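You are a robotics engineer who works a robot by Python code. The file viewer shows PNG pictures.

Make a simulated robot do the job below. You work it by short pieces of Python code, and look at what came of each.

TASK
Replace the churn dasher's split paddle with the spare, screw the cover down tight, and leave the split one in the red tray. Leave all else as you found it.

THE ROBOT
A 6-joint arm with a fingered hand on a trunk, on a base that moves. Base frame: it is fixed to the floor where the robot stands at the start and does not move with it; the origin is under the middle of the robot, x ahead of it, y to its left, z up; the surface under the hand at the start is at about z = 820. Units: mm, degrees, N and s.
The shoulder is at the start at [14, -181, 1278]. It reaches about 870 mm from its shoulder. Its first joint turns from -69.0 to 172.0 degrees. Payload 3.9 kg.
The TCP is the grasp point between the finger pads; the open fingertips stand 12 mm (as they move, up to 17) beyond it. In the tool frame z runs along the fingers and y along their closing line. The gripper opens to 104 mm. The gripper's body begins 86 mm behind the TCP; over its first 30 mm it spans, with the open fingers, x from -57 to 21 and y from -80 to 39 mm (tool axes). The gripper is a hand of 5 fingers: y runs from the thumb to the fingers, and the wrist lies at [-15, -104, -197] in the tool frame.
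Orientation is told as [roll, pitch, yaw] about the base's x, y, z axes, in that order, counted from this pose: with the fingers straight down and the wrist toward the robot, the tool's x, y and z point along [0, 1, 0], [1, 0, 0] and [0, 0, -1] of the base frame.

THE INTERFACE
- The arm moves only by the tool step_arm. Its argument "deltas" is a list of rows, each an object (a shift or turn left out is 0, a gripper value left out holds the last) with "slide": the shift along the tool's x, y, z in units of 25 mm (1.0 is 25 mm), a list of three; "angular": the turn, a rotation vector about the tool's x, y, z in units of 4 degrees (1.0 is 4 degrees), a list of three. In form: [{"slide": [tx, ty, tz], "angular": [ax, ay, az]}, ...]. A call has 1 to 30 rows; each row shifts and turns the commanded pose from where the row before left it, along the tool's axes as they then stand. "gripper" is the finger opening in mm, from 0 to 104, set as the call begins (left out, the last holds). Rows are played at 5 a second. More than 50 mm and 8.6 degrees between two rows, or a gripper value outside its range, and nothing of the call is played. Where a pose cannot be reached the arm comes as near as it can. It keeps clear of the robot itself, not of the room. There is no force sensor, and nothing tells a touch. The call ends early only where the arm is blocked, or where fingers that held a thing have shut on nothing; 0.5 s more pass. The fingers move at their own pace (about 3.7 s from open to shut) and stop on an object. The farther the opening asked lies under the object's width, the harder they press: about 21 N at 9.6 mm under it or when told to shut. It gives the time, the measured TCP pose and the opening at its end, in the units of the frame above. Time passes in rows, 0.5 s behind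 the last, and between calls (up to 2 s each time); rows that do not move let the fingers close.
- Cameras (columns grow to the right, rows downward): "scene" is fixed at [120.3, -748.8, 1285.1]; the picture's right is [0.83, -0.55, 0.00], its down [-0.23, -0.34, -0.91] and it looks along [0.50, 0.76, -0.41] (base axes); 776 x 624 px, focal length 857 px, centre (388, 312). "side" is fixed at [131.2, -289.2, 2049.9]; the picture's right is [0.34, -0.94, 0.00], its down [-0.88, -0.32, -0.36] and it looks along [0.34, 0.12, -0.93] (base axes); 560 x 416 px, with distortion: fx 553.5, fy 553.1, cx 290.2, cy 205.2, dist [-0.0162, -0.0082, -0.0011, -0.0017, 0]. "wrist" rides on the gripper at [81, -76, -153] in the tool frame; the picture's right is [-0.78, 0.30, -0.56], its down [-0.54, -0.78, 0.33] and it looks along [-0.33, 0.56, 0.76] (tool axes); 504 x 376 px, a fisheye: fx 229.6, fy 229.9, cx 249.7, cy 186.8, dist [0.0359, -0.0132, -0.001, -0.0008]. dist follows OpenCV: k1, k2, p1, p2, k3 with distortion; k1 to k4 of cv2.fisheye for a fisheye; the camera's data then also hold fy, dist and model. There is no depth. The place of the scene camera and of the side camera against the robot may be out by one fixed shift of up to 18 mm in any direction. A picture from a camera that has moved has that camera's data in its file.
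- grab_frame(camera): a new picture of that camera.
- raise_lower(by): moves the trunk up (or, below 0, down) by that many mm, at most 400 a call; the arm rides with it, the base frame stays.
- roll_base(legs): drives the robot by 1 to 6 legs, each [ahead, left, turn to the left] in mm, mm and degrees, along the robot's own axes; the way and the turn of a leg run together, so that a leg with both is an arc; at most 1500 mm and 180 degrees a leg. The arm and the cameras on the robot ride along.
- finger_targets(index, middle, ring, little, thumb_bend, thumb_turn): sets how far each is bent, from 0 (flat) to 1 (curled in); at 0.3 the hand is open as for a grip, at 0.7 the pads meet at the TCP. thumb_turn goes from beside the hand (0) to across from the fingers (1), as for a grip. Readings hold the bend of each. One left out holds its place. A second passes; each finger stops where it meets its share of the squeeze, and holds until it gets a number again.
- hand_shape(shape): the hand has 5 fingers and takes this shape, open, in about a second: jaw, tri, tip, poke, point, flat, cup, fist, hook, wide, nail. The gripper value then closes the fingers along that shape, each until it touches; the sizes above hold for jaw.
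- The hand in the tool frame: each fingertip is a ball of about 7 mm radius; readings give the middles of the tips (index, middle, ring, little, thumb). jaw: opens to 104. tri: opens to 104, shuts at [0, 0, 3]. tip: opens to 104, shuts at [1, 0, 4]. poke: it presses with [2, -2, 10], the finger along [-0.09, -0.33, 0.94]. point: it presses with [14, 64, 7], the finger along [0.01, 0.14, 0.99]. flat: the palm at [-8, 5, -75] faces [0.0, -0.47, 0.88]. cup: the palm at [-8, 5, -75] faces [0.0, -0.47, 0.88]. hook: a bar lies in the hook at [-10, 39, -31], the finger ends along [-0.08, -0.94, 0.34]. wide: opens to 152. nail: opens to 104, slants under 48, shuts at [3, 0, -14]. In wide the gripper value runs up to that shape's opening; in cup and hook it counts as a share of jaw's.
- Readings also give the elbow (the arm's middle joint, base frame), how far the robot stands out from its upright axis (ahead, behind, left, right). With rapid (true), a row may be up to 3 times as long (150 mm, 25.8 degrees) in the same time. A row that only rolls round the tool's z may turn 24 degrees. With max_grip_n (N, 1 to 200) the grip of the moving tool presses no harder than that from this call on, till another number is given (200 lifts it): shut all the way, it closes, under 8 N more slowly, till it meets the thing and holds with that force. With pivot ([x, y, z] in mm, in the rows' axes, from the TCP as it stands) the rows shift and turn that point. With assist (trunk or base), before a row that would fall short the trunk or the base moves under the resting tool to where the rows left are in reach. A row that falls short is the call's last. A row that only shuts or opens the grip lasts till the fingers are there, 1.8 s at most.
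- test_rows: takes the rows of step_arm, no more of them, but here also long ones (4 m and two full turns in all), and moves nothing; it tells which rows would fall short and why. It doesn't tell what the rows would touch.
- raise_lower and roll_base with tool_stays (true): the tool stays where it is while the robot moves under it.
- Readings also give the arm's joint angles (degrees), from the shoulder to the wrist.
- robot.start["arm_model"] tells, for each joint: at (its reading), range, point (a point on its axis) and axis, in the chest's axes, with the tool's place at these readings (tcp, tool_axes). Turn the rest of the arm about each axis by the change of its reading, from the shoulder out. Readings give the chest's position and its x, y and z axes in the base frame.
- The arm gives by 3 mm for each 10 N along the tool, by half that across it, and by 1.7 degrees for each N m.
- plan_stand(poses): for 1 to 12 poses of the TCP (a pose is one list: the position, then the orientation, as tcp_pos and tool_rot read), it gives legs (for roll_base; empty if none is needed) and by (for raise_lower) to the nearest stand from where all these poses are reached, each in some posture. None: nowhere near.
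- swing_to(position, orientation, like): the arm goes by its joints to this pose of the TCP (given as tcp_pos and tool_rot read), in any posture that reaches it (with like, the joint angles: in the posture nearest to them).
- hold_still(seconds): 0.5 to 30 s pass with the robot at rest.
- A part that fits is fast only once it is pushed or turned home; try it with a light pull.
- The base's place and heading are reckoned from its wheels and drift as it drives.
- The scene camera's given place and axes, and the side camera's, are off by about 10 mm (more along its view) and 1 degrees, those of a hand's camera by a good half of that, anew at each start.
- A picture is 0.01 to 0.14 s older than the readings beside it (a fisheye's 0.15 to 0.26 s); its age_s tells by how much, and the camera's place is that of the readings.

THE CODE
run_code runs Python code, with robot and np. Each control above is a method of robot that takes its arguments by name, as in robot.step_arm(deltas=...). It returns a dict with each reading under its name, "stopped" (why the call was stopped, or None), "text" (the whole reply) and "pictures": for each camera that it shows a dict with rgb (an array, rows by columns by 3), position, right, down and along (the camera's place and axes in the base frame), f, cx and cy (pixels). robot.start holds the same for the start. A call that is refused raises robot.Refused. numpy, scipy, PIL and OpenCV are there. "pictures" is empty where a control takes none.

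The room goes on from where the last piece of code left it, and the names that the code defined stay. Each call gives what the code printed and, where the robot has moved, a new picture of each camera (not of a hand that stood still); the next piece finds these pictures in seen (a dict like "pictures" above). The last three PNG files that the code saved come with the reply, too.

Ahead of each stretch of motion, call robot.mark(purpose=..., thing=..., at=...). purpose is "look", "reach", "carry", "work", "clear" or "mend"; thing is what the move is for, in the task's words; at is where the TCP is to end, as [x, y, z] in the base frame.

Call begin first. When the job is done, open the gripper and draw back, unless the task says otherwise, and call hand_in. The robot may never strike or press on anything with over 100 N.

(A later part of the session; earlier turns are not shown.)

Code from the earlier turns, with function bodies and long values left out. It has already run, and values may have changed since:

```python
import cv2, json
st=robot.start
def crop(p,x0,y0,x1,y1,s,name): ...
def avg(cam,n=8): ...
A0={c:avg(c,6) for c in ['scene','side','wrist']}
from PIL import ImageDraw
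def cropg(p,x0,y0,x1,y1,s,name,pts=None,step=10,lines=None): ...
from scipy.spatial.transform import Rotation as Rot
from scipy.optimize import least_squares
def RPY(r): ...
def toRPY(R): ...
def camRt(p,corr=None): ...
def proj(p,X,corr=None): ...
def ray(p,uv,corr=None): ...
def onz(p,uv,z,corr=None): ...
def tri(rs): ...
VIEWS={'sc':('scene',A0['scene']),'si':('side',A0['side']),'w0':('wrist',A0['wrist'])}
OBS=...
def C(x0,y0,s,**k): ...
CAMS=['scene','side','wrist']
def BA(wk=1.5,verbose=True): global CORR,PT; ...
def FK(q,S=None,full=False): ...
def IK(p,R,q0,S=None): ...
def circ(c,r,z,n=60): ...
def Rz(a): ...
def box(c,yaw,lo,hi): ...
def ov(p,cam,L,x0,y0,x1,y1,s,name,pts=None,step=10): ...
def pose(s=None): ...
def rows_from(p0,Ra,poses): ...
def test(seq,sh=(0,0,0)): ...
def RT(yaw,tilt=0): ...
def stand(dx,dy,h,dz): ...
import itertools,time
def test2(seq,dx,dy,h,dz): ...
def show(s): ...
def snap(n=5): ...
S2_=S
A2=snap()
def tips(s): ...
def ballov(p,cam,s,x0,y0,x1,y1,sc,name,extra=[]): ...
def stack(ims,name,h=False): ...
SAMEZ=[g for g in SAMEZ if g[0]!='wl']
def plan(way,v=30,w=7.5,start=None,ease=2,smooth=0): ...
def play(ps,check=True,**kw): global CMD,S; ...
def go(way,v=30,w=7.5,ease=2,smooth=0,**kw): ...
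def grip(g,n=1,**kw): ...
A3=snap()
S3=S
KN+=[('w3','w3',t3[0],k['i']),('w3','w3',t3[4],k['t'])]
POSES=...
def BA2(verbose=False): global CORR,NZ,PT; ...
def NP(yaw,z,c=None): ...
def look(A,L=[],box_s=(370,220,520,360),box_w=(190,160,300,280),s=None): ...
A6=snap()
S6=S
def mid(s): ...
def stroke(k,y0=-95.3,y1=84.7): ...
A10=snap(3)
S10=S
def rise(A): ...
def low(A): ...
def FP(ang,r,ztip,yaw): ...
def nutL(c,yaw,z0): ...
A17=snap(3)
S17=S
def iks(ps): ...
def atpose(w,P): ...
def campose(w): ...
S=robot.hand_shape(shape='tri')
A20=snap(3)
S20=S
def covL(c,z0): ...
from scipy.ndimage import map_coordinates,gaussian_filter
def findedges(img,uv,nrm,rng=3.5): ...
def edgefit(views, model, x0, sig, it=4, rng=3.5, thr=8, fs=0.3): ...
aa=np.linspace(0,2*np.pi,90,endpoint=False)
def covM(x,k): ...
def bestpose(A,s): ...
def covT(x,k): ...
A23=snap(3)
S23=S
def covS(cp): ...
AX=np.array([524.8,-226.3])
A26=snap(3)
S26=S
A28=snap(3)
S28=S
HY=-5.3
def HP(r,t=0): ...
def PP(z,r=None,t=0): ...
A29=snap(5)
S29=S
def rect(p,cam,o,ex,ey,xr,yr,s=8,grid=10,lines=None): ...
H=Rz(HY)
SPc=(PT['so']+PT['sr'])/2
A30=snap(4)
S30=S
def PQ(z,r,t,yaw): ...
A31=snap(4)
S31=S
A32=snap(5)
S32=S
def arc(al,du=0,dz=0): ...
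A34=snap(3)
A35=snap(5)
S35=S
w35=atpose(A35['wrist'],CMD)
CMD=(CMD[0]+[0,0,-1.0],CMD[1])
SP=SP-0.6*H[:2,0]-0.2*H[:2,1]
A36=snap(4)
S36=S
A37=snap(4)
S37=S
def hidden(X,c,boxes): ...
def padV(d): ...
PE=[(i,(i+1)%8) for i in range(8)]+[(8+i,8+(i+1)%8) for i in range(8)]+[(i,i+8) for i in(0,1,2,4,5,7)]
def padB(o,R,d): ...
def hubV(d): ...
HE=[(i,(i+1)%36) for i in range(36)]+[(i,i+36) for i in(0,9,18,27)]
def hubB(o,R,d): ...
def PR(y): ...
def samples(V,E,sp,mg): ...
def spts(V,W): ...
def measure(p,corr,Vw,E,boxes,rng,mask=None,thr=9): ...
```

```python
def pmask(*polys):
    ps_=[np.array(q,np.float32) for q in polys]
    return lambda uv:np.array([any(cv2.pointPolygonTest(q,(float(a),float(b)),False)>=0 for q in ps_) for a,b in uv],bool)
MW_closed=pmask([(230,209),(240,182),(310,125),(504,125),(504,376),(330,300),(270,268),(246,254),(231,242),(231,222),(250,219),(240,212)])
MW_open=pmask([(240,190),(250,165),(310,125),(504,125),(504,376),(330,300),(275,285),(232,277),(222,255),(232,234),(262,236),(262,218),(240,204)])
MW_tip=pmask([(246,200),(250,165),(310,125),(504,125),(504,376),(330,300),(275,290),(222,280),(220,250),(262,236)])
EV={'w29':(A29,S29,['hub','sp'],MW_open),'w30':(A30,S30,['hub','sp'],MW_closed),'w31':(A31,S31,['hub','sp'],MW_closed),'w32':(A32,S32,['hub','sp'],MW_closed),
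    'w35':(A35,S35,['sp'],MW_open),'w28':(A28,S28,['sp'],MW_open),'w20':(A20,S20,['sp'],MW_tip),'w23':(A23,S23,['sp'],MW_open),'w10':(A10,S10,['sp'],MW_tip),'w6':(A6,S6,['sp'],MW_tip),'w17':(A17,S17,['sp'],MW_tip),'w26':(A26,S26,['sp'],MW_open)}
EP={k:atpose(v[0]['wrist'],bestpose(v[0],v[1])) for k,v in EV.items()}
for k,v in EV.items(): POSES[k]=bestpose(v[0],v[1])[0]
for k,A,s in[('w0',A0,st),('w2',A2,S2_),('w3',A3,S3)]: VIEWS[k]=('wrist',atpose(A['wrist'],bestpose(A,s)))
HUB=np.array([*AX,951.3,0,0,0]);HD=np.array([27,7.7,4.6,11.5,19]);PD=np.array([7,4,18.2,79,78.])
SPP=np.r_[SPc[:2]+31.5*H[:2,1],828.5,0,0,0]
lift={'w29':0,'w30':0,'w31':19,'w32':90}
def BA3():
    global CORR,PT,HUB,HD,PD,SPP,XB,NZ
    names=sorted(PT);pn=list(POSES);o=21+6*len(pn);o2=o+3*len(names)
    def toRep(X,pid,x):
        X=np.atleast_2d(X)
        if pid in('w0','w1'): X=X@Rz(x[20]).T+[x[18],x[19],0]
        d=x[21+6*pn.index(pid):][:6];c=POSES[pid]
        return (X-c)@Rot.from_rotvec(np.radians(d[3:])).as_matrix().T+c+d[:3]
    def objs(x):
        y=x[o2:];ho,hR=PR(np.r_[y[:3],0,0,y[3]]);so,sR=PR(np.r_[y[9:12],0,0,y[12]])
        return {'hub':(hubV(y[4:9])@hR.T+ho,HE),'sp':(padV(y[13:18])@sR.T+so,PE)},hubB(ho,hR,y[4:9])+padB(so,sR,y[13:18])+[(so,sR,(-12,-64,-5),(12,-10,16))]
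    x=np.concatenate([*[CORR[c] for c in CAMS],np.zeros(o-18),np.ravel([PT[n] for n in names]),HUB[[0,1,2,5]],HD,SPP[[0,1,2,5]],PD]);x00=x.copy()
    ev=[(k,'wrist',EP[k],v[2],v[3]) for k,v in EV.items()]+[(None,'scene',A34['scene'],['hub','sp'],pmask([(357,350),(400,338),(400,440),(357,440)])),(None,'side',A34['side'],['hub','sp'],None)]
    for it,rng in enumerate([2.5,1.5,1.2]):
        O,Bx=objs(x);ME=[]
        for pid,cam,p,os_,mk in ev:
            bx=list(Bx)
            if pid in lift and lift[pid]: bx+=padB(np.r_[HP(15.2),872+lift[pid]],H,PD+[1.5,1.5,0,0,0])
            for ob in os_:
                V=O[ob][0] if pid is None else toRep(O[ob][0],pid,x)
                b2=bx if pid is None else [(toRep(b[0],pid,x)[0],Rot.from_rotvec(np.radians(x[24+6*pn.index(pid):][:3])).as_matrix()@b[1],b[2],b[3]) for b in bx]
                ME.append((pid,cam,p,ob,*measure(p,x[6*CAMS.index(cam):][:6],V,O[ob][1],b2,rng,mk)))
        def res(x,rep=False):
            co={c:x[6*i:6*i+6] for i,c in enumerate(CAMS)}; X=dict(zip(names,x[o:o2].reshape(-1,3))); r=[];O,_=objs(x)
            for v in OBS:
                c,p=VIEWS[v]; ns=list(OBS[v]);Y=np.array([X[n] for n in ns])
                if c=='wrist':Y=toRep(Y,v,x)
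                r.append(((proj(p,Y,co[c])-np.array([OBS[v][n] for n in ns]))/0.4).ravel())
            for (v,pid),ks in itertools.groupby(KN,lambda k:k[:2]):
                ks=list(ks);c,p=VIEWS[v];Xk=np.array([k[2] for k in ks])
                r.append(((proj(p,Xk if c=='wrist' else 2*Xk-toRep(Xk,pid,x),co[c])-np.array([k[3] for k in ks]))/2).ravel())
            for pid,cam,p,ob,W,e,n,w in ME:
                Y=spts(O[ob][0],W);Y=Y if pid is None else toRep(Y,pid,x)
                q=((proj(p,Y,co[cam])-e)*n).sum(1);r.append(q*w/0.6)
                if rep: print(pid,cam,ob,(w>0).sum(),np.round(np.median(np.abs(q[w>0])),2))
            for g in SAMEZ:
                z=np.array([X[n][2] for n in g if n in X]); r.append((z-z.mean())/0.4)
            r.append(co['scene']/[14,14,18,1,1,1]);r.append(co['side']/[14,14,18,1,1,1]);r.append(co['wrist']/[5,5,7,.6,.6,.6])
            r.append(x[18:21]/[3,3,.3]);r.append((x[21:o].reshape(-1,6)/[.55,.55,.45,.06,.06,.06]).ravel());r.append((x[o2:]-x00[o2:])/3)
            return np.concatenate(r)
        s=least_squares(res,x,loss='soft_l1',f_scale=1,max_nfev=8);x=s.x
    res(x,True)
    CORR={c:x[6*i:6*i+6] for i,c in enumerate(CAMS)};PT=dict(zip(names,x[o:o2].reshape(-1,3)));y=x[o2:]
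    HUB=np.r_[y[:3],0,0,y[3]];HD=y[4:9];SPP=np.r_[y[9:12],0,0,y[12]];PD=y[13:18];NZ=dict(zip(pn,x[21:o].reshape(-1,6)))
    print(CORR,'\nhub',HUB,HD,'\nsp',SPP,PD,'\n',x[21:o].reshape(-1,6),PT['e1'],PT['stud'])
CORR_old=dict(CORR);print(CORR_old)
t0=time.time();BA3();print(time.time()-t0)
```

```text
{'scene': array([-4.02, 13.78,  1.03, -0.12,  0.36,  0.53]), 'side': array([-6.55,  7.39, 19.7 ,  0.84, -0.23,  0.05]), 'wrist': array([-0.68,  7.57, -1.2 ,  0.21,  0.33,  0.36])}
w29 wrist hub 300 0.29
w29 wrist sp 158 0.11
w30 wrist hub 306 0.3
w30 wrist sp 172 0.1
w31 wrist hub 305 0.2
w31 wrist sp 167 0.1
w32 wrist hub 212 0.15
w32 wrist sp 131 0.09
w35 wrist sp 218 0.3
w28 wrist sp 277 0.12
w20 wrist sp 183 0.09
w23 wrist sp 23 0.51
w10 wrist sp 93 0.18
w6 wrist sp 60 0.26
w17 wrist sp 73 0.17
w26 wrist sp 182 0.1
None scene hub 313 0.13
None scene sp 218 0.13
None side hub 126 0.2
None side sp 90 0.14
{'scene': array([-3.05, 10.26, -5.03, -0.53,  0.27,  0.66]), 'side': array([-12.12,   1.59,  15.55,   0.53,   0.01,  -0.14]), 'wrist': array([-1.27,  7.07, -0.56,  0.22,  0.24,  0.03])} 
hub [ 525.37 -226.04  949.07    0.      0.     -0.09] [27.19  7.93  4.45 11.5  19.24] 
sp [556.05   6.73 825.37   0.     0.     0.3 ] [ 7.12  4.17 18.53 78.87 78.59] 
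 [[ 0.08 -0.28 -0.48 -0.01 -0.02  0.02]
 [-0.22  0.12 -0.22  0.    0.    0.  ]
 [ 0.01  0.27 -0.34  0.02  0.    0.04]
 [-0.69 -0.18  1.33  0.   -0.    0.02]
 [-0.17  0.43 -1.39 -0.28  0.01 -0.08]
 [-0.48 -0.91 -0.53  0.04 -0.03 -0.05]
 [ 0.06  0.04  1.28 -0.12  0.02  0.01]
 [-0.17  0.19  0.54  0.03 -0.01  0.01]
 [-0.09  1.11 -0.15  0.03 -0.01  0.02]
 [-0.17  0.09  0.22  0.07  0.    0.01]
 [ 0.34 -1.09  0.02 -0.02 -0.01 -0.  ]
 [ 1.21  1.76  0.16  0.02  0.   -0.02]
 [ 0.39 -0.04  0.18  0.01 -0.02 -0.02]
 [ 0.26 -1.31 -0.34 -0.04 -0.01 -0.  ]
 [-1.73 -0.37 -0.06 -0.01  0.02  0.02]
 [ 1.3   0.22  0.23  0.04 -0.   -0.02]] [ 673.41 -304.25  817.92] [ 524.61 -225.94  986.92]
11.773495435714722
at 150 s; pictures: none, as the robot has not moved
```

```python
def scenemask(s):
    p,R=pose(s);polys=[]
    for pts in([(0,-10,3,9),(0,-24,-14,13),(0,-40,-50,16)],[(9,8,3,6),(9,24,-8,11)],[(-8,8,3,6),(-8,24,-8,11)]):
        uv=proj(A0['scene'],p+np.array(pts)[:,:3]@R.T,CORR['scene']);k=857/np.linalg.norm(p-A0['scene']['position'])
        Q=np.concatenate([c+q[3]*k*np.c_[np.cos(aa),np.sin(aa)] for c,q in zip(uv,pts)]).astype(np.float32);polys.append(cv2.convexHull(Q)[:,0])
    return pmask(polys[0])
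def fitpad(A,s,y0,usehub=True,rngs=(3,2,1.3,1.2),zb=None):
    P_=bestpose(A,s);x=np.r_[y0,np.zeros(6)];ho,hR=PR(HUB);HV=hubV(HD)@hR.T+ho;ms=scenemask(s)
    def hp(x): return (P_[0]+x[6:9],Rot.from_rotvec(np.radians(x[9:12])).as_matrix()@P_[1])
    def pic(x,cam): return atpose(A['wrist'],hp(x)) if cam=='wrist' else A[cam]
    def Vp(x): o,R=PR(x[:6]);return padV(PD)@R.T+o
    for rng in rngs:
        bx=padB(*PR(x[:6]),PD)+hubB(ho,hR,HD)+[(ho,hR,(-79,-4.5,-79),(79,4.5,-.6)),(ho,hR,(-4.5,0,-79),(4.5,79,-.6))];ME=[]
        bh=padB(*PR(x[:6]),PD+[1.2,1.2,1.2,0,0])+[(*PR(x[:6]),(-8.3,0,0),(8.3,4.2,78))]+bx[2:]
        for cam,mk in(('scene',ms),('wrist',MW_closed)): ME.append((cam,'p',*measure(pic(x,cam),CORR[cam],Vp(x),PE,bx,rng,mk)))
        if usehub: ME.append(('wrist','h',*measure(pic(x,'wrist'),CORR['wrist'],HV,HE,bh,rng,MW_closed)))
        def res(x):
            V=Vp(x);return np.concatenate([((proj(pic(x,cam),spts(V if ob=='p' else HV,W),CORR[cam])-e)*n).sum(1)*w/.35 for cam,ob,W,e,n,w in ME]+[x[6:]/[.6,.6,.5,.06,.06,.06]])
        r=least_squares(res,x,loss='cauchy',f_scale=1);x=r.x
    print('paddle',x[:6],'hand corr',x[6:],'med',np.median(np.abs(r.fun[r.fun!=0]))*.35)
    return x[:6],hp(x)
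def drawpad(A,y,hp,bs,bw,hub=True):
    o,R=PR(y);V=padV(PD)@R.T+o;ho,hR=PR(HUB);HV=hubV(HD)@hR.T+ho;bx=padB(o,R,PD)+hubB(ho,hR,HD)
    for cam,p,b,nm in(('scene',A['scene'],bs,'a.png'),('wrist',atpose(A['wrist'],hp),bw,'b.png')):
        X=spts(V,samples(V,PE,2.5,0.3))
        if hub:X=np.r_[X,spts(HV,samples(HV,HE,2.5,0.3))]
        X=X[~hidden(X,camRt(p,CORR[cam])[1],bx)];ov(p,cam,[],*b,min(1100/(b[2]-b[0]),1000/(b[3]-b[1])),nm,pts=X)
y,hp=fitpad(A37,S37,SPP+[-2,0,27.5,0,1.5,0],usehub=False)
def inhand(y,hp): o,R=PR(y);return hp[1].T@(o-hp[0]),hp[1].T@R
IH=inhand(y,hp);print(IH[0],hp[0]-CMD[0])
drawpad(A37,y,hp,(315,255,385,360),(170,180,280,270),hub=False)
```

```text
paddle [553.25   4.2  854.35   0.88   1.82  -1.58] hand corr [-2.67 -4.1  -0.01 -0.32  0.01 -0.98] med 0.12202105849994266
[33.77 -3.05 75.82] [-2.28 -3.48  0.49]
at 150 s; pictures: a.png, b.png
```

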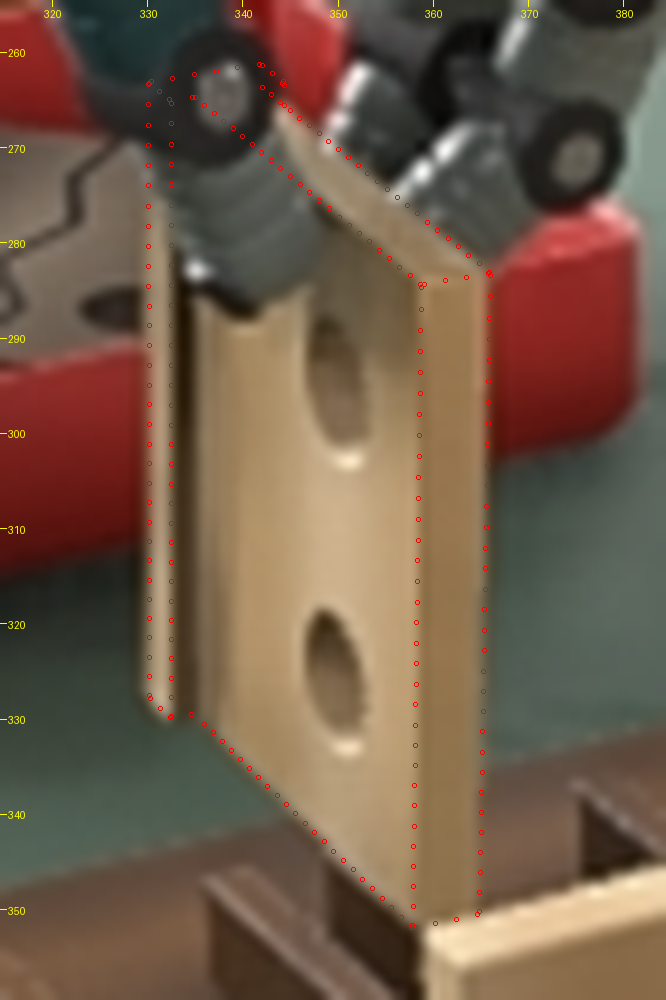

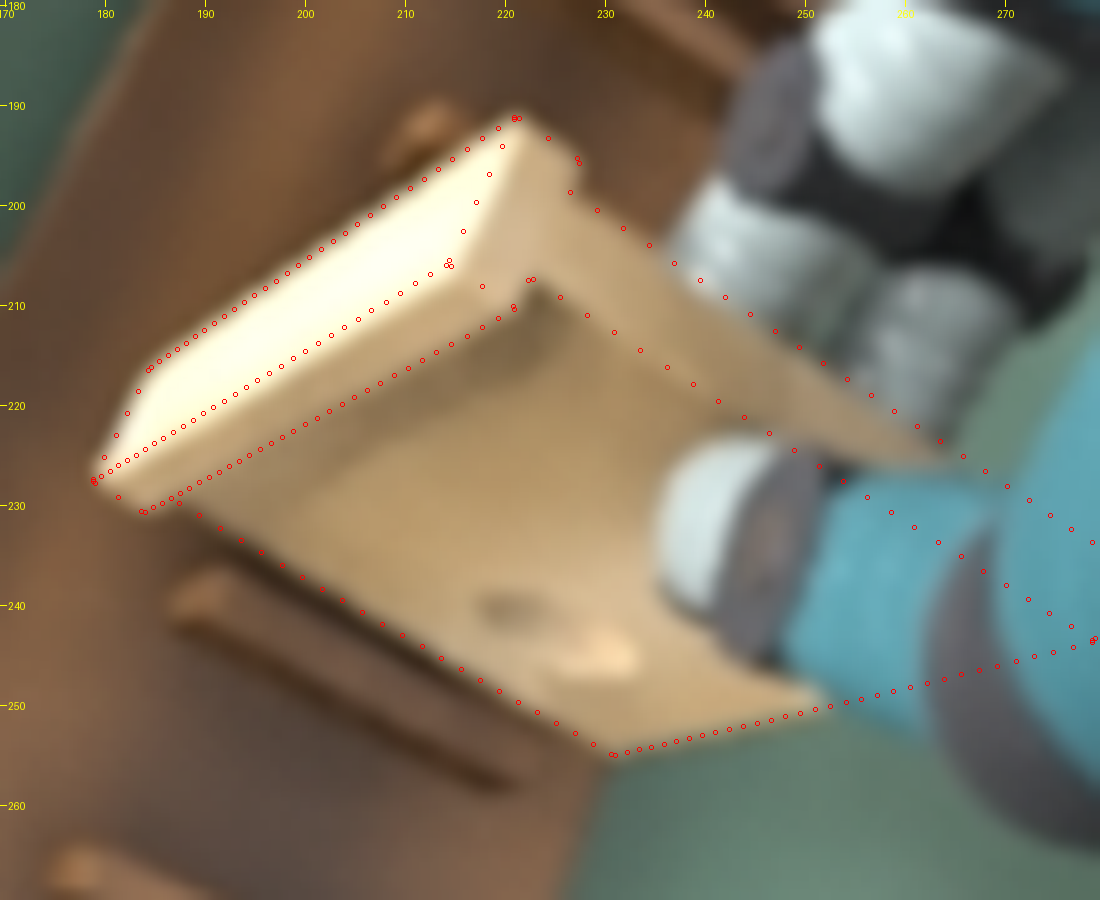

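```python
def rob(r): return np.sign(r)*np.sqrt(np.log1p(r*r))
def fitpad(A,s,y0,usehub=True,rngs=(3,2,1.3,1.2),extra=[]):
    P_=bestpose(A,s);x=np.r_[y0,np.zeros(6)];ho,hR=PR(HUB);HV=hubV(HD)@hR.T+ho;ms=scenemask(s)
    def hp(x): return (P_[0]+x[6:9],Rot.from_rotvec(np.radians(x[9:12])).as_matrix()@P_[1])
    def pic(x,cam): return atpose(A['wrist'],hp(x)) if cam=='wrist' else A[cam]
    def Vp(x): o,R=PR(x[:6]);return padV(PD)@R.T+o
    for rng in rngs:
        bx=padB(*PR(x[:6]),PD)+hubB(ho,hR,HD)+[(ho,hR,(-79,-4.5,-79),(79,4.5,-.6)),(ho,hR,(-4.5,0,-79),(4.5,79,-.6))]+extra;ME=[]
        bh=padB(*PR(x[:6]),PD+[1.2,1.2,1.2,0,0])+[(*PR(x[:6]),(-8.3,0,0),(8.3,4.2,78))]+bx[2:]
        for cam,mk in(('scene',ms),('wrist',MW_closed)): ME.append((cam,'p',*measure(pic(x,cam),CORR[cam],Vp(x),PE,bx,rng,mk)))
        if usehub: ME.append(('wrist','h',*measure(pic(x,'wrist'),CORR['wrist'],HV,HE,bh,rng,MW_closed)))
        def res(x):
            V=Vp(x);return np.concatenate([rob(((proj(pic(x,cam),spts(V if ob=='p' else HV,W),CORR[cam])-e)*n).sum(1)*w/.35)*.6 for cam,ob,W,e,n,w in ME]+[x[6:]/[.7,.7,.6,.06,.06,.06]])
        r=least_squares(res,x);x=r.x
    rel=hR.T@(x[:3]-ho)+[0,(HD[3]+HD[4])/2-((12.2+PD[2])/2-15.2),0]
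    print('paddle',x[:6],'rel slot',rel,x[3:6]-HUB[3:],'hand corr',x[6:],'med %.2f'%(np.median(np.abs(r.fun[r.fun!=0]))*.35/.6))
    return x[:6],hp(x)
ho,hR=PR(HUB);SLOT=ho+hR@np.array([0,-((HD[3]+HD[4])/2-((12.2+PD[2])/2-15.2)),0])
y,hp=fitpad(A36,S36,SPP,usehub=False,extra=[(*PR(SPP),(-12,-64,-5),(12,-10,16))])
y,hp=fitpad(A31,S31,np.r_[SLOT+[0,0,-60],0,0,0]);y,hp=fitpad(A32,S32,np.r_[SLOT+[-2,0,10],0,1,3])
y,hp=fitpad(A37,S37,SPP+[-2,0,27.5,0,1.5,0],usehub=False);IH=inhand(y,hp);print(IH[0],hp[0]-CMD[0])
def handfor(dz,dt=0,dr=0,rot=(0,0,0)):
    Rp=hR@Rot.from_rotvec(np.radians(rot)).as_matrix();R=Rp@IH[1].T;return (SLOT+hR@np.array([dt,dr,dz])-R@IH[0],R)
print(handfor(8)[0],toRPY(handfor(8)[1]))
```

```text
paddle [556.37   7.08 825.72   0.32   0.39  -1.05] rel slot [   8.97  250.21 -123.34] [ 0.32  0.39 -0.96] hand corr [ 0.04 -0.01 -0.11 -0.   -0.01 -0.01] med 0.12
paddle [ 522.17 -240.23  888.39    0.56    0.03    1.13] rel slot [ -1.85   0.78 -60.67] [0.56 0.03 1.22] hand corr [-0.33  0.05 -0.71  0.01  0.04 -0.03] med 0.18
paddle [ 518.49 -240.95  959.59    0.63    0.83    5.01] rel slot [-5.45 -0.29 10.52] [0.63 0.83 5.1 ] hand corr [-0.   -0.15 -0.23 -0.03  0.05 -0.05] med 0.20
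paddle [555.43   8.28 852.49   1.16   1.86  -1.31] rel slot [  7.92 251.31 -96.57] [ 1.16  1.86 -1.22] hand corr [-0.82  0.02 -0.41 -0.01  0.01 -0.02] med 0.13
[33.39 -2.12 77.46] [-0.43  0.65  0.09]
[ 521.07 -272.54 1035.34] [-1.4  -2.11 -3.84]
at 150 s; pictures: none, as the robot has not moved
```

```python
y,hp=fitpad(A31,S31,np.r_[SLOT+[0,0,-60],0,0,0],rngs=(1.3,1.2,1.2))
drawpad(A31,y,hp,(395,305,515,445),(165,160,275,265))
ov(A34['scene'],'scene',[hubV(HD)[list(range(36))+[0]]@hR.T+ho],395,305,495,365,11,'c.png')
```

```text
paddle [ 522.18 -240.24  888.39    0.56    0.02    1.12] rel slot [ -1.85   0.77 -60.68] [0.56 0.02 1.21] hand corr [-0.33  0.05 -0.71  0.01  0.04 -0.03] med 0.18
at 150 s; pictures: a.png, b.png, c.png
```

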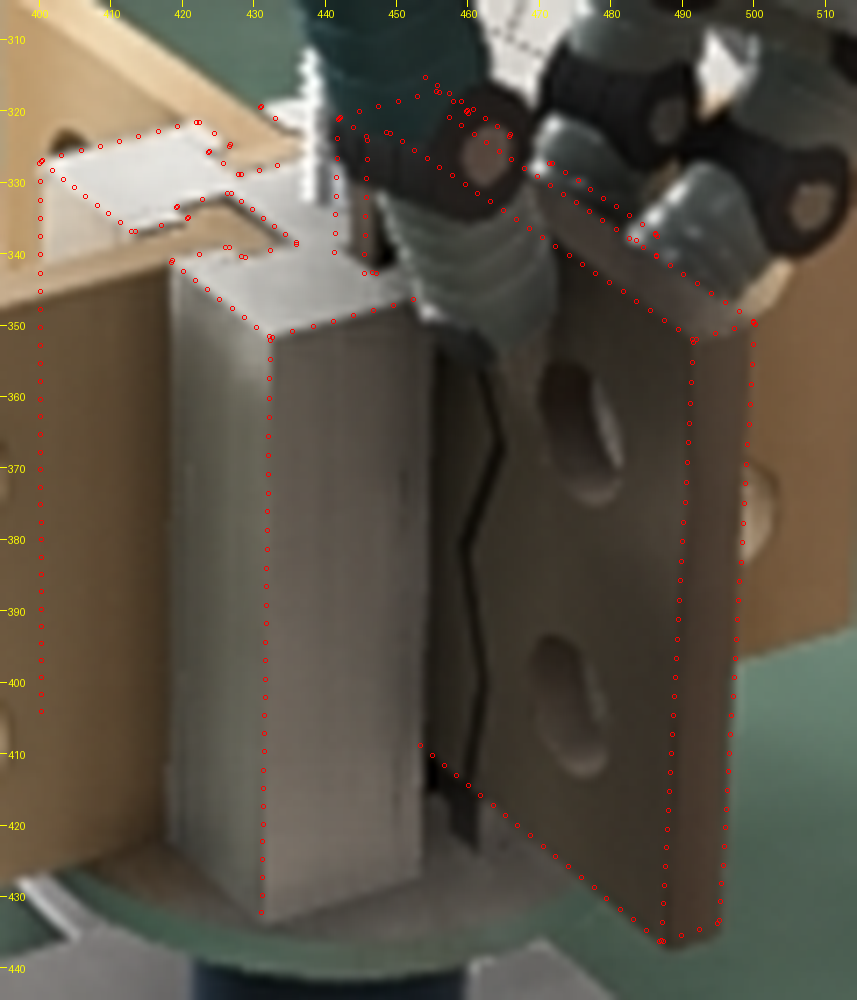

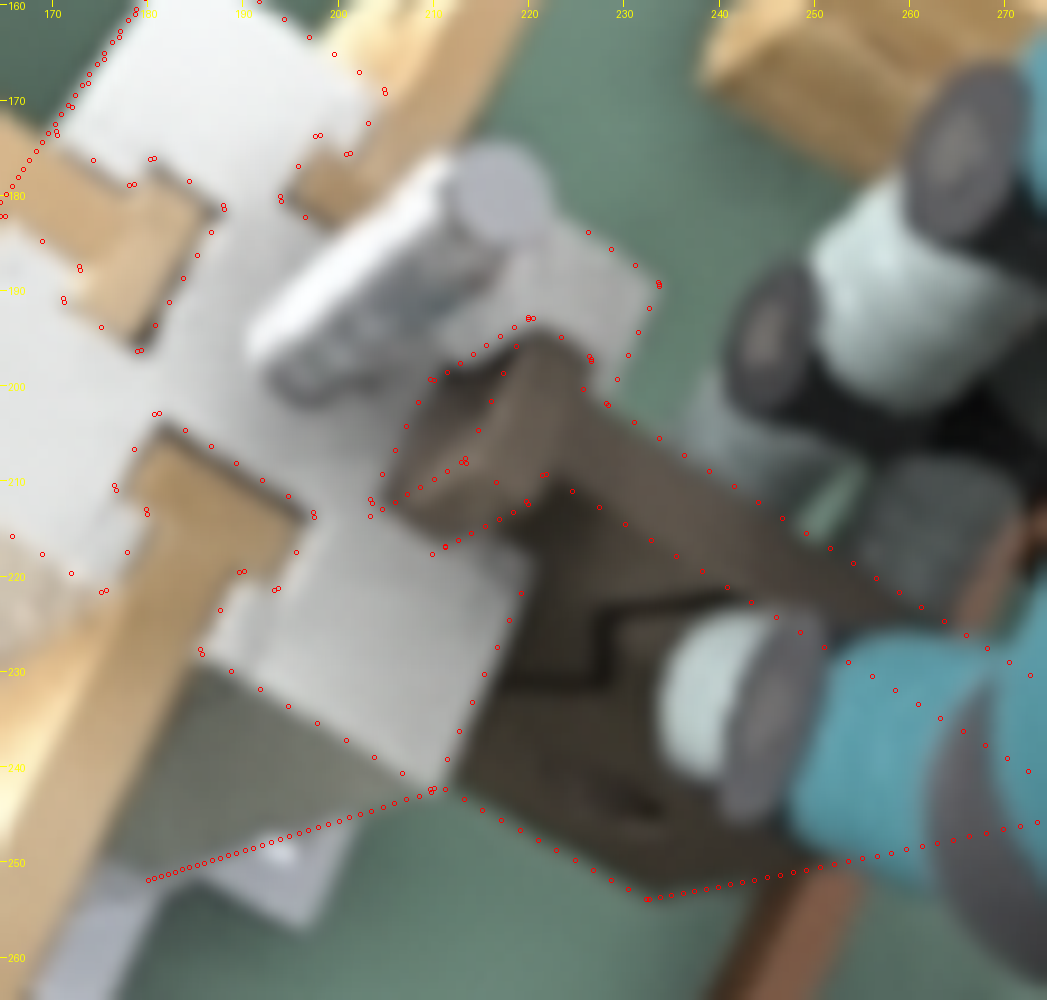

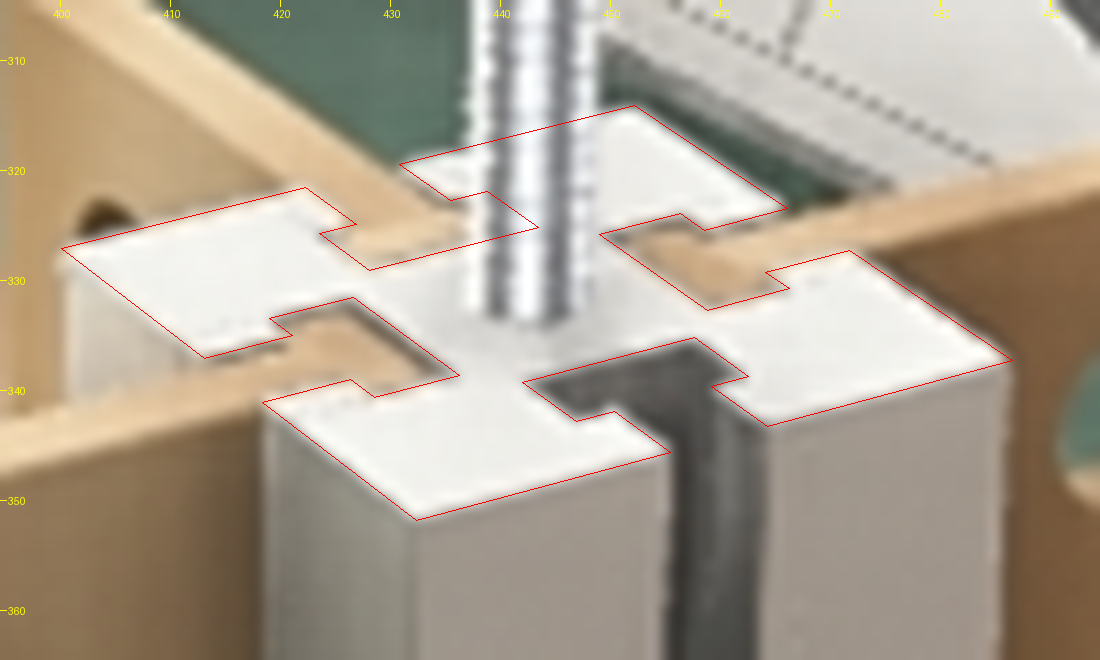

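```python
hv=handfor(7.5,dr=-0.3,rot=(0.4,0,0))
ps=plan([(np.array([562,-45,1030.]),RT(HY)),(np.array([566,-130,1052.]),hv[1]),(np.array([562,-268,1050.]),hv[1]),(hv[0]+[10,-9,10],hv[1]),(hv[0]+[0,-2,6],hv[1])],v=30,smooth=0.9)
ps+=plan([hv],v=3,ease=1,start=ps[-1])
print(np.array([p for p,_ in ps[-9:]]))
play(ps)
A38=snap(6);S38=S;C38=CMD
y,hp=fitpad(A38,S38,np.r_[SLOT+[0,0,7.5],0.4,0,0]);print(inhand(y,hp)[0],hp[0]-CMD[0])
drawpad(A38,y,hp,(415,235,520,370),(160,180,260,265))
```

```text
[[ 563.14 -228.8  1050.57]
 [ 559.43 -255.74 1049.68]
 [ 544.59 -273.44 1046.69]
 [ 528.65 -279.35 1043.41]
 [ 520.99 -275.38 1040.62]
 [ 520.99 -275.05 1039.62]
 [ 520.99 -274.38 1037.62]
 [ 520.99 -273.72 1035.62]
 [ 520.99 -273.38 1034.62]]
err [-0.59  0.08  0.48] [-0.21 -0.26 -0.06]
{'stopped': None, 't': 154.2, 'tcp_pos': [520.4, -273.3, 1035.1], 'tool_rot': [-1.2, -2.4, -3.9], 'finger_gap': 3.0, 'bend': [0.7, 0.7, 1.0, 1.0, 0.68, 1.0], 'joint angles': [6.8, 54.1, 0.0, 101.2, 40.3, -66.9, 21.8]}
tips [[9.9, 8.1, 3.1], [-7.8, 7.2, 4.2], [-24.7, -3.7, -64.8], [-37.3, -6.6, -70.4], [-0.6, -9.7, 3.2]]
paddle [ 522.34 -242.29  958.2    -0.17    0.19    0.28] rel slot [-1.49 -1.25  9.13] [-0.17  0.19  0.37] hand corr [-0.23 -0.37  0.14 -0.07  0.04 -0.05] med 0.22
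[33.32 -3.48 76.32] [-0.47 -0.36  0.74]
at 154 s; pictures: scene, wrist, side, a.png, b.png
```

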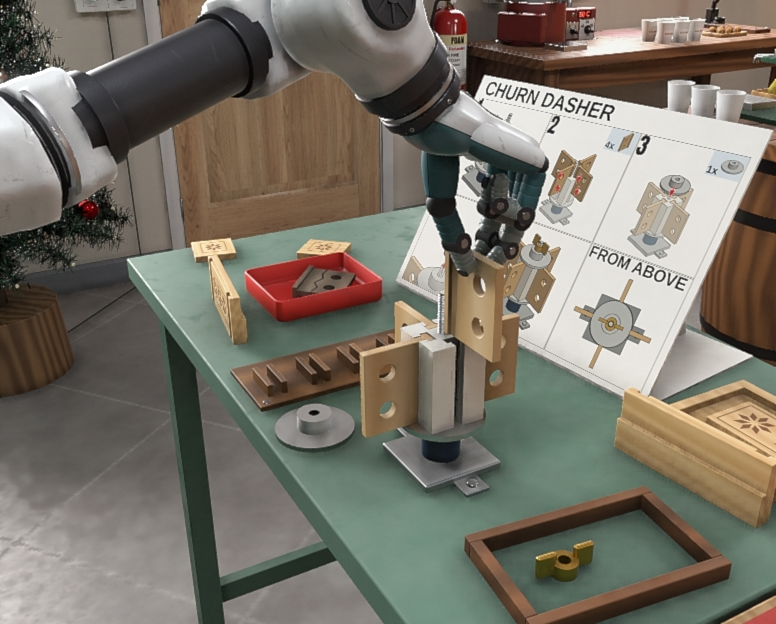

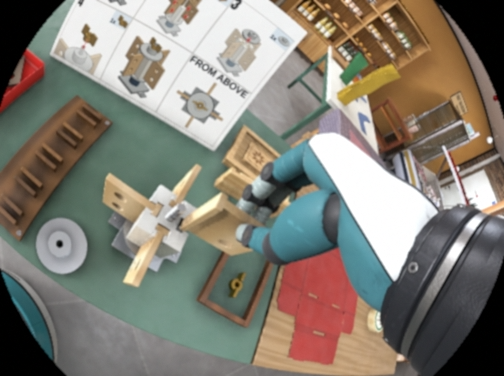

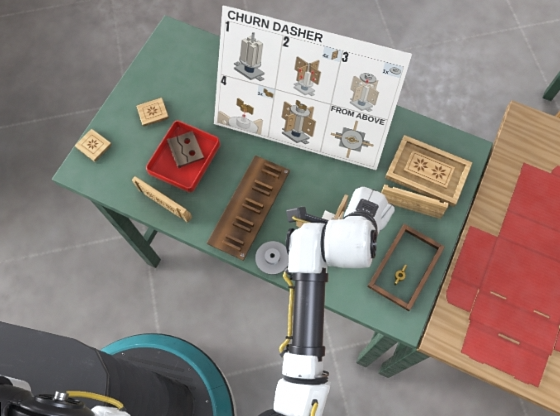

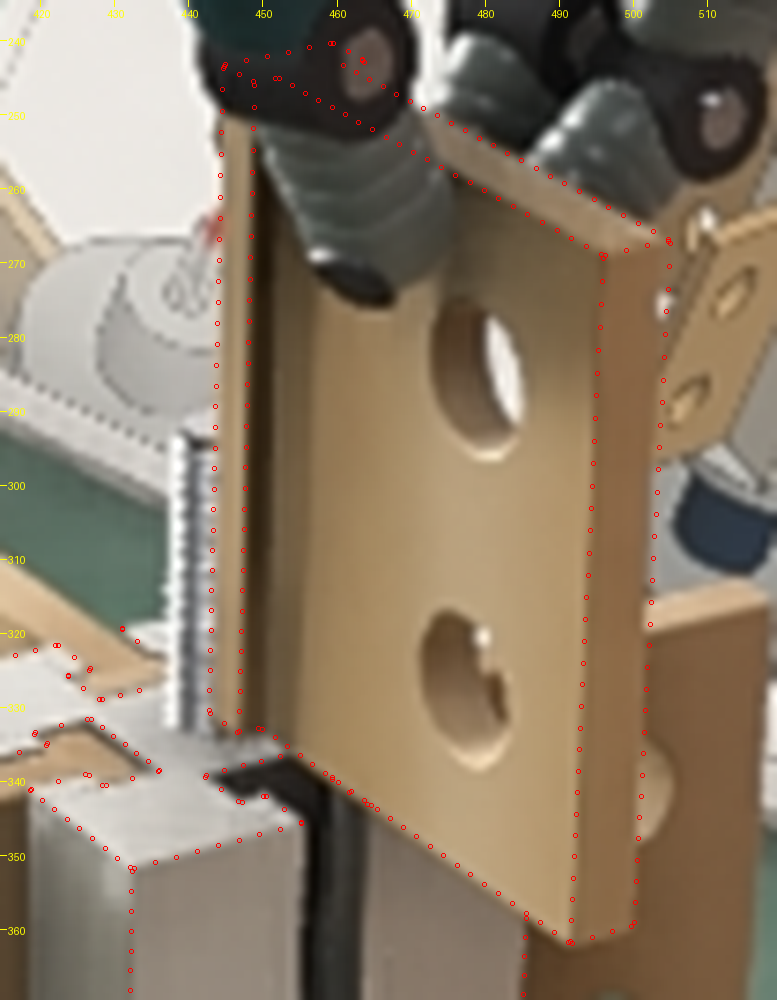

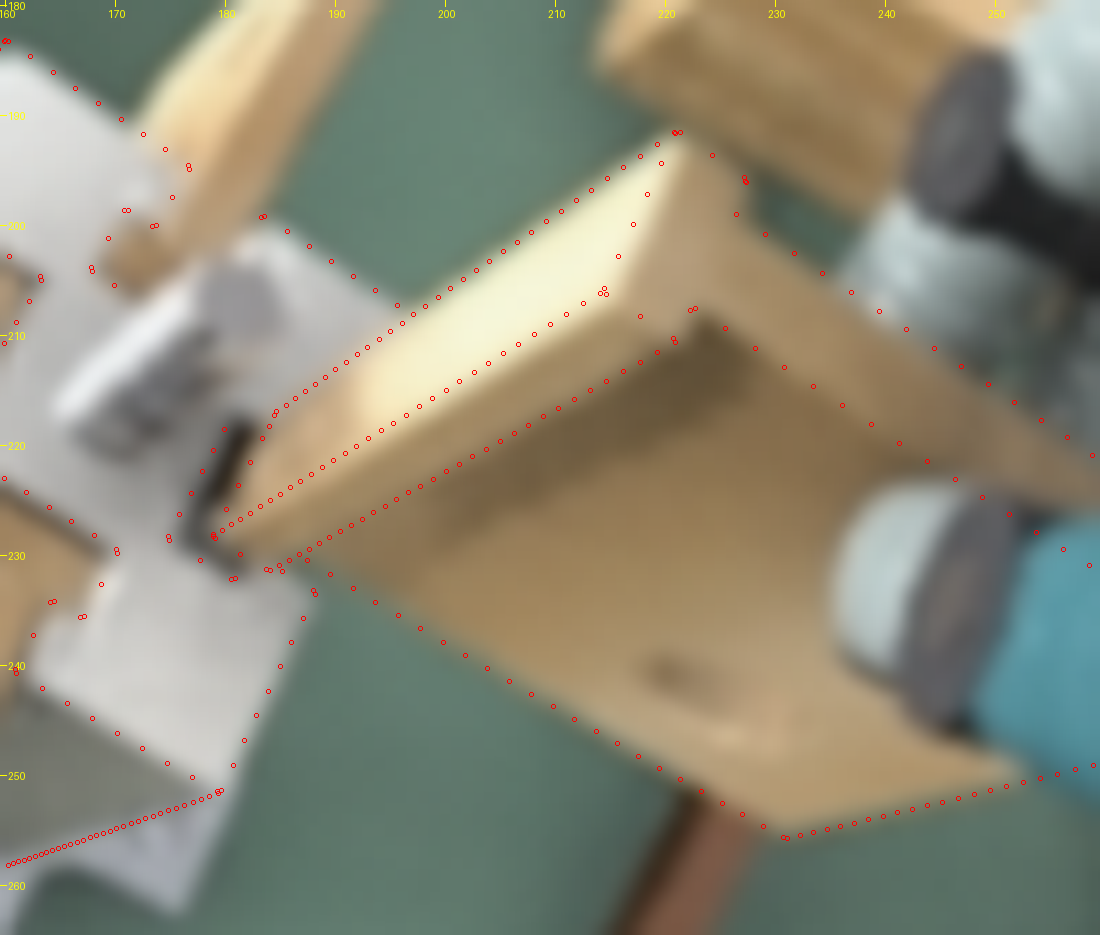

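```python
def resplot(p,cam,items,b,s,name,gain=1):
    im=cropg(p,*b,s,None);d=ImageDraw.Draw(im)
    for V,(W,e,n,w) in items:
        uv=proj(p,spts(V,W),CORR[cam])
        for a,c,ww in zip(uv,e,w):
            if ww>0:
                A_=((a[0]+.5-b[0])*s,(a[1]+.5-b[1])*s);B_=((c[0]+.5-b[0])*s,(c[1]+.5-b[1])*s)
                d.ellipse([A_[0]-1.5,A_[1]-1.5,A_[0]+1.5,A_[1]+1.5],fill=(255,0,0));d.ellipse([B_[0]-1.5,B_[1]-1.5,B_[0]+1.5,B_[1]+1.5],fill=(0,0,255))
    im.save(name)
HV=hubV(HD)@hR.T+ho;o,R=PR(y);V=padV(PD)@R.T+o
bx=padB(o,R,PD)+hubB(ho,hR,HD)+[(ho,hR,(-79,-4.5,-79),(79,4.5,-.6)),(ho,hR,(-4.5,0,-79),(4.5,79,-.6))]
w=atpose(A38['wrist'],hp)
resplot(w,'wrist',[(HV,measure(w,CORR['wrist'],HV,HE,bx,1.8,MW_closed)),(V,measure(w,CORR['wrist'],V,PE,bx,1.8,MW_closed))],(130,175,260,265),10,'b.png')
p=A38['scene']
resplot(p,'scene',[(HV,measure(p,CORR['scene'],HV,HE,bx,1.8)),(V,measure(p,CORR['scene'],V,PE,bx,1.8,scenemask(S)))],(395,245,515,370),9,'a.png')
```

```text
at 154 s; pictures: b.png, a.png
```

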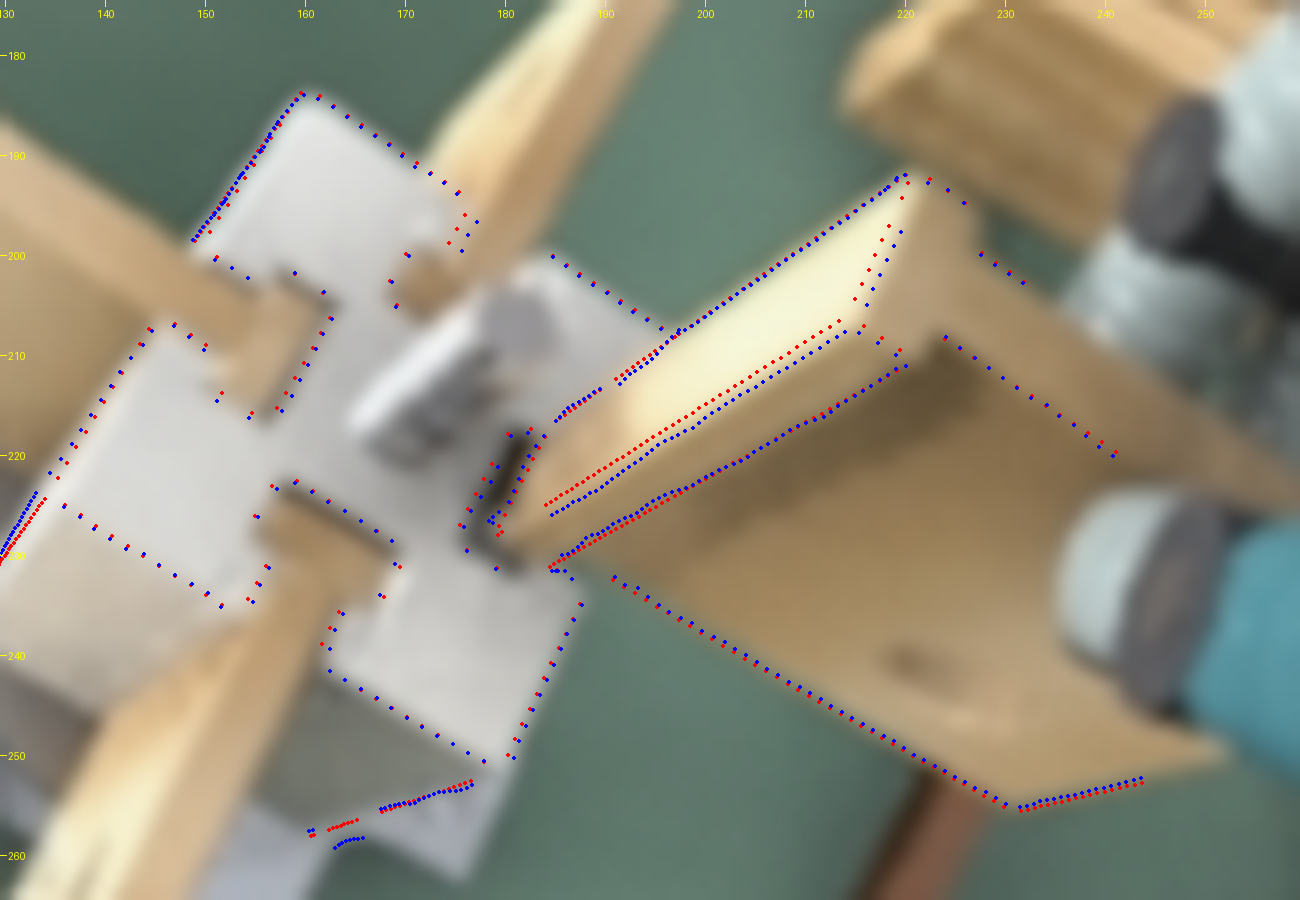

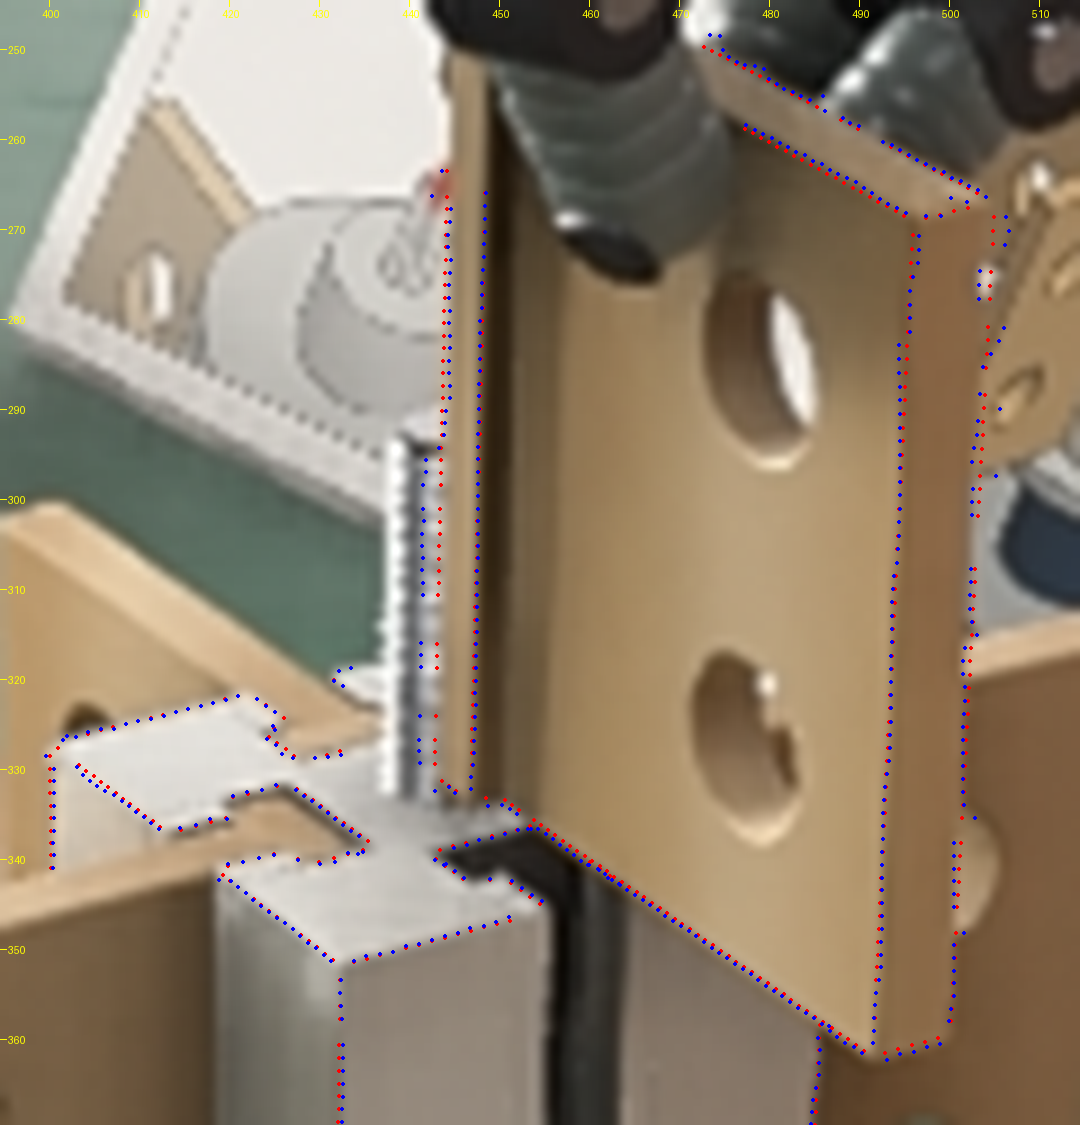

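```python
GAM=2.4
def findedges(img,uv,nrm,rng=3.5):
    t=np.arange(-rng-1,rng+1.01,.25);Pn=uv[:,None,:]+t[None,:,None]*nrm[:,None,:]
    pr=np.stack([map_coordinates(img[...,c].astype(float),[Pn[...,1],Pn[...,0]],order=3,mode='nearest') for c in range(3)],-1)
    pl=255*(np.clip(pr,0,None)/255)**GAM
    g=np.linalg.norm(pl[:,4:]-pl[:,:-4],axis=-1);g0=np.linalg.norm(pr[:,4:]-pr[:,:-4],axis=-1);tt=t[2:-2]
    pk=np.zeros_like(g,bool);pk[:,1:-1]=(g[:,1:-1]>=g[:,:-2])&(g[:,1:-1]>=g[:,2:])
    sc=pk*g0*np.exp(-.5*(tt/(rng*.7))**2);k=sc.argmax(1);ok=sc.max(1)>0;k=np.clip(k,1,len(tt)-2);i=np.arange(len(k))
    a,b,c=g[i,k-1],g[i,k],g[i,k+1];d=tt[k]+.25*np.clip(.5*(a-c)/(a-2*b+c-1e-9),-1,1)
    return uv+d[:,None]*nrm,g0[i,k]*ok
BA3()
ho,hR=PR(HUB);SLOT=ho+hR@np.array([0,-((HD[3]+HD[4])/2-((12.2+PD[2])/2-15.2)),0])
y,hp=fitpad(A36,S36,SPP,usehub=False,extra=[(*PR(SPP),(-12,-64,-5),(12,-10,16))])
y,hp=fitpad(A30,S30,np.r_[SLOT+[0,0,-79],0,0,-2]);y,hp=fitpad(A31,S31,np.r_[SLOT+[0,0,-60],0,0,0])
y,hp=fitpad(A37,S37,SPP+[-2,0,27.5,0,1.5,0],usehub=False);print(inhand(y,hp)[0])
y,hp=fitpad(A38,S38,np.r_[SLOT+[-1,-1,8.5],0,0,0]);print(inhand(y,hp)[0],hp[0]-CMD[0])
def resview(A,s,y,hp,bw=(130,175,260,265),bs=(395,245,515,370)):
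    HV=hubV(HD)@hR.T+ho;o,R=PR(y);V=padV(PD)@R.T+o
    bx=padB(o,R,PD)+hubB(ho,hR,HD)+[(ho,hR,(-79,-4.5,-79),(79,4.5,-.6)),(ho,hR,(-4.5,0,-79),(4.5,79,-.6))]
    w=atpose(A['wrist'],hp);p=A['scene']
    resplot(w,'wrist',[(HV,measure(w,CORR['wrist'],HV,HE,bx,1.3,MW_closed)),(V,measure(w,CORR['wrist'],V,PE,bx,1.3,MW_closed))],bw,9,'b.png')
    resplot(p,'scene',[(HV,measure(p,CORR['scene'],HV,HE,bx,1.3)),(V,measure(p,CORR['scene'],V,PE,bx,1.3,scenemask(s)))],bs,8,'a.png')
resview(A38,S38,y,hp)
```

```text
w29 wrist hub 309 0.25
w29 wrist sp 184 0.13
w30 wrist hub 332 0.28
w30 wrist sp 198 0.11
w31 wrist hub 318 0.2
w31 wrist sp 190 0.12
w32 wrist hub 231 0.17
w32 wrist sp 161 0.14
w35 wrist sp 229 0.2
w28 wrist sp 247 0.14
w20 wrist sp 187 0.09
w23 wrist sp 41 0.75
w10 wrist sp 134 0.23
w6 wrist sp 62 0.35
w17 wrist sp 82 0.22
w26 wrist sp 187 0.1
None scene hub 328 0.14
None scene sp 220 0.11
None side hub 131 0.2
None side sp 113 0.18
{'scene': array([-3.69, 10.89, -5.35, -0.49,  0.29,  0.69]), 'side': array([-11.69,   2.36,  15.02,   0.55,  -0.02,  -0.08]), 'wrist': array([-1.56,  7.21, -1.22,  0.22,  0.3 ,  0.06])} 
hub [ 524.89 -226.06  949.02    0.      0.     -0.24] [27.02  8.18  4.65 11.27 19.42] 
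sp [555.6    6.58 825.59   0.     0.     0.3 ] [ 7.05  3.92 17.94 78.35 78.39] 
 [[ 0.14 -0.2  -0.26 -0.01 -0.03  0.01]
 [-0.18  0.15 -0.11  0.    0.    0.  ]
 [ 0.17  0.13 -0.26  0.01 -0.01  0.05]
 [-0.19 -0.05  1.54  0.   -0.01  0.03]
 [-0.04  0.64 -1.27 -0.29  0.04 -0.09]
 [-0.42 -0.65 -0.24  0.01  0.01 -0.07]
 [ 0.15  0.22  1.41 -0.13  0.05 -0.  ]
 [-0.06  0.24  0.6   0.05  0.    0.01]
 [-0.01  1.01 -0.25  0.06 -0.03 -0.  ]
 [-0.14  0.16  0.61  0.06 -0.    0.01]
 [ 0.45 -0.93 -0.05 -0.03 -0.01 -0.02]
 [-0.6  -0.26 -0.1  -0.01 -0.    0.01]
 [ 0.67 -0.05  0.23  0.01 -0.01 -0.01]
 [-0.02 -1.79 -0.68 -0.05 -0.    0.02]
 [-0.63 -0.13 -0.01 -0.01 -0.02  0.03]
 [ 1.4   0.39  0.15  0.04 -0.   -0.03]] [ 672.86 -304.28  817.93] [ 524.16 -225.82  986.84]
paddle [555.76   6.77 826.07   0.27   0.32  -0.91] rel slot [   8.24  250.2  -122.94] [ 0.27  0.32 -0.67] hand corr [-0.09  0.11 -0.11 -0.   -0.   -0.02] med 0.19
paddle [ 523.45 -241.98  867.67   -1.38    1.01   -2.68] rel slot [  0.1   -0.51 -81.34] [-1.38  1.01 -2.44] hand corr [ 0.3   0.77  0.37 -0.01  0.03 -0.  ] med 0.18
paddle [ 521.93 -241.58  887.9     0.01    0.32    0.53] rel slot [ -1.44  -0.26 -61.12] [0.01 0.32 0.77] hand corr [-0.35 -0.11 -1.    0.01  0.02 -0.03] med 0.19
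paddle [554.79   7.86 852.92   1.13   1.74  -1.15] rel slot [  7.18 251.19 -96.1 ] [ 1.13  1.74 -0.9 ] hand corr [-1.11  0.08 -0.43 -0.02  0.02 -0.03] med 0.17
[32.89 -2.42 77.02]
paddle [ 521.78 -242.4   958.64    0.04    0.02    0.48] rel slot [-1.52 -1.09  9.63] [0.04 0.02 0.72] hand corr [-0.43 -0.46  0.03 -0.06  0.03 -0.04] med 0.21
[33.25 -3.84 75.75] [-0.67 -0.44  0.63]
at 154 s; pictures: b.png, a.png
```

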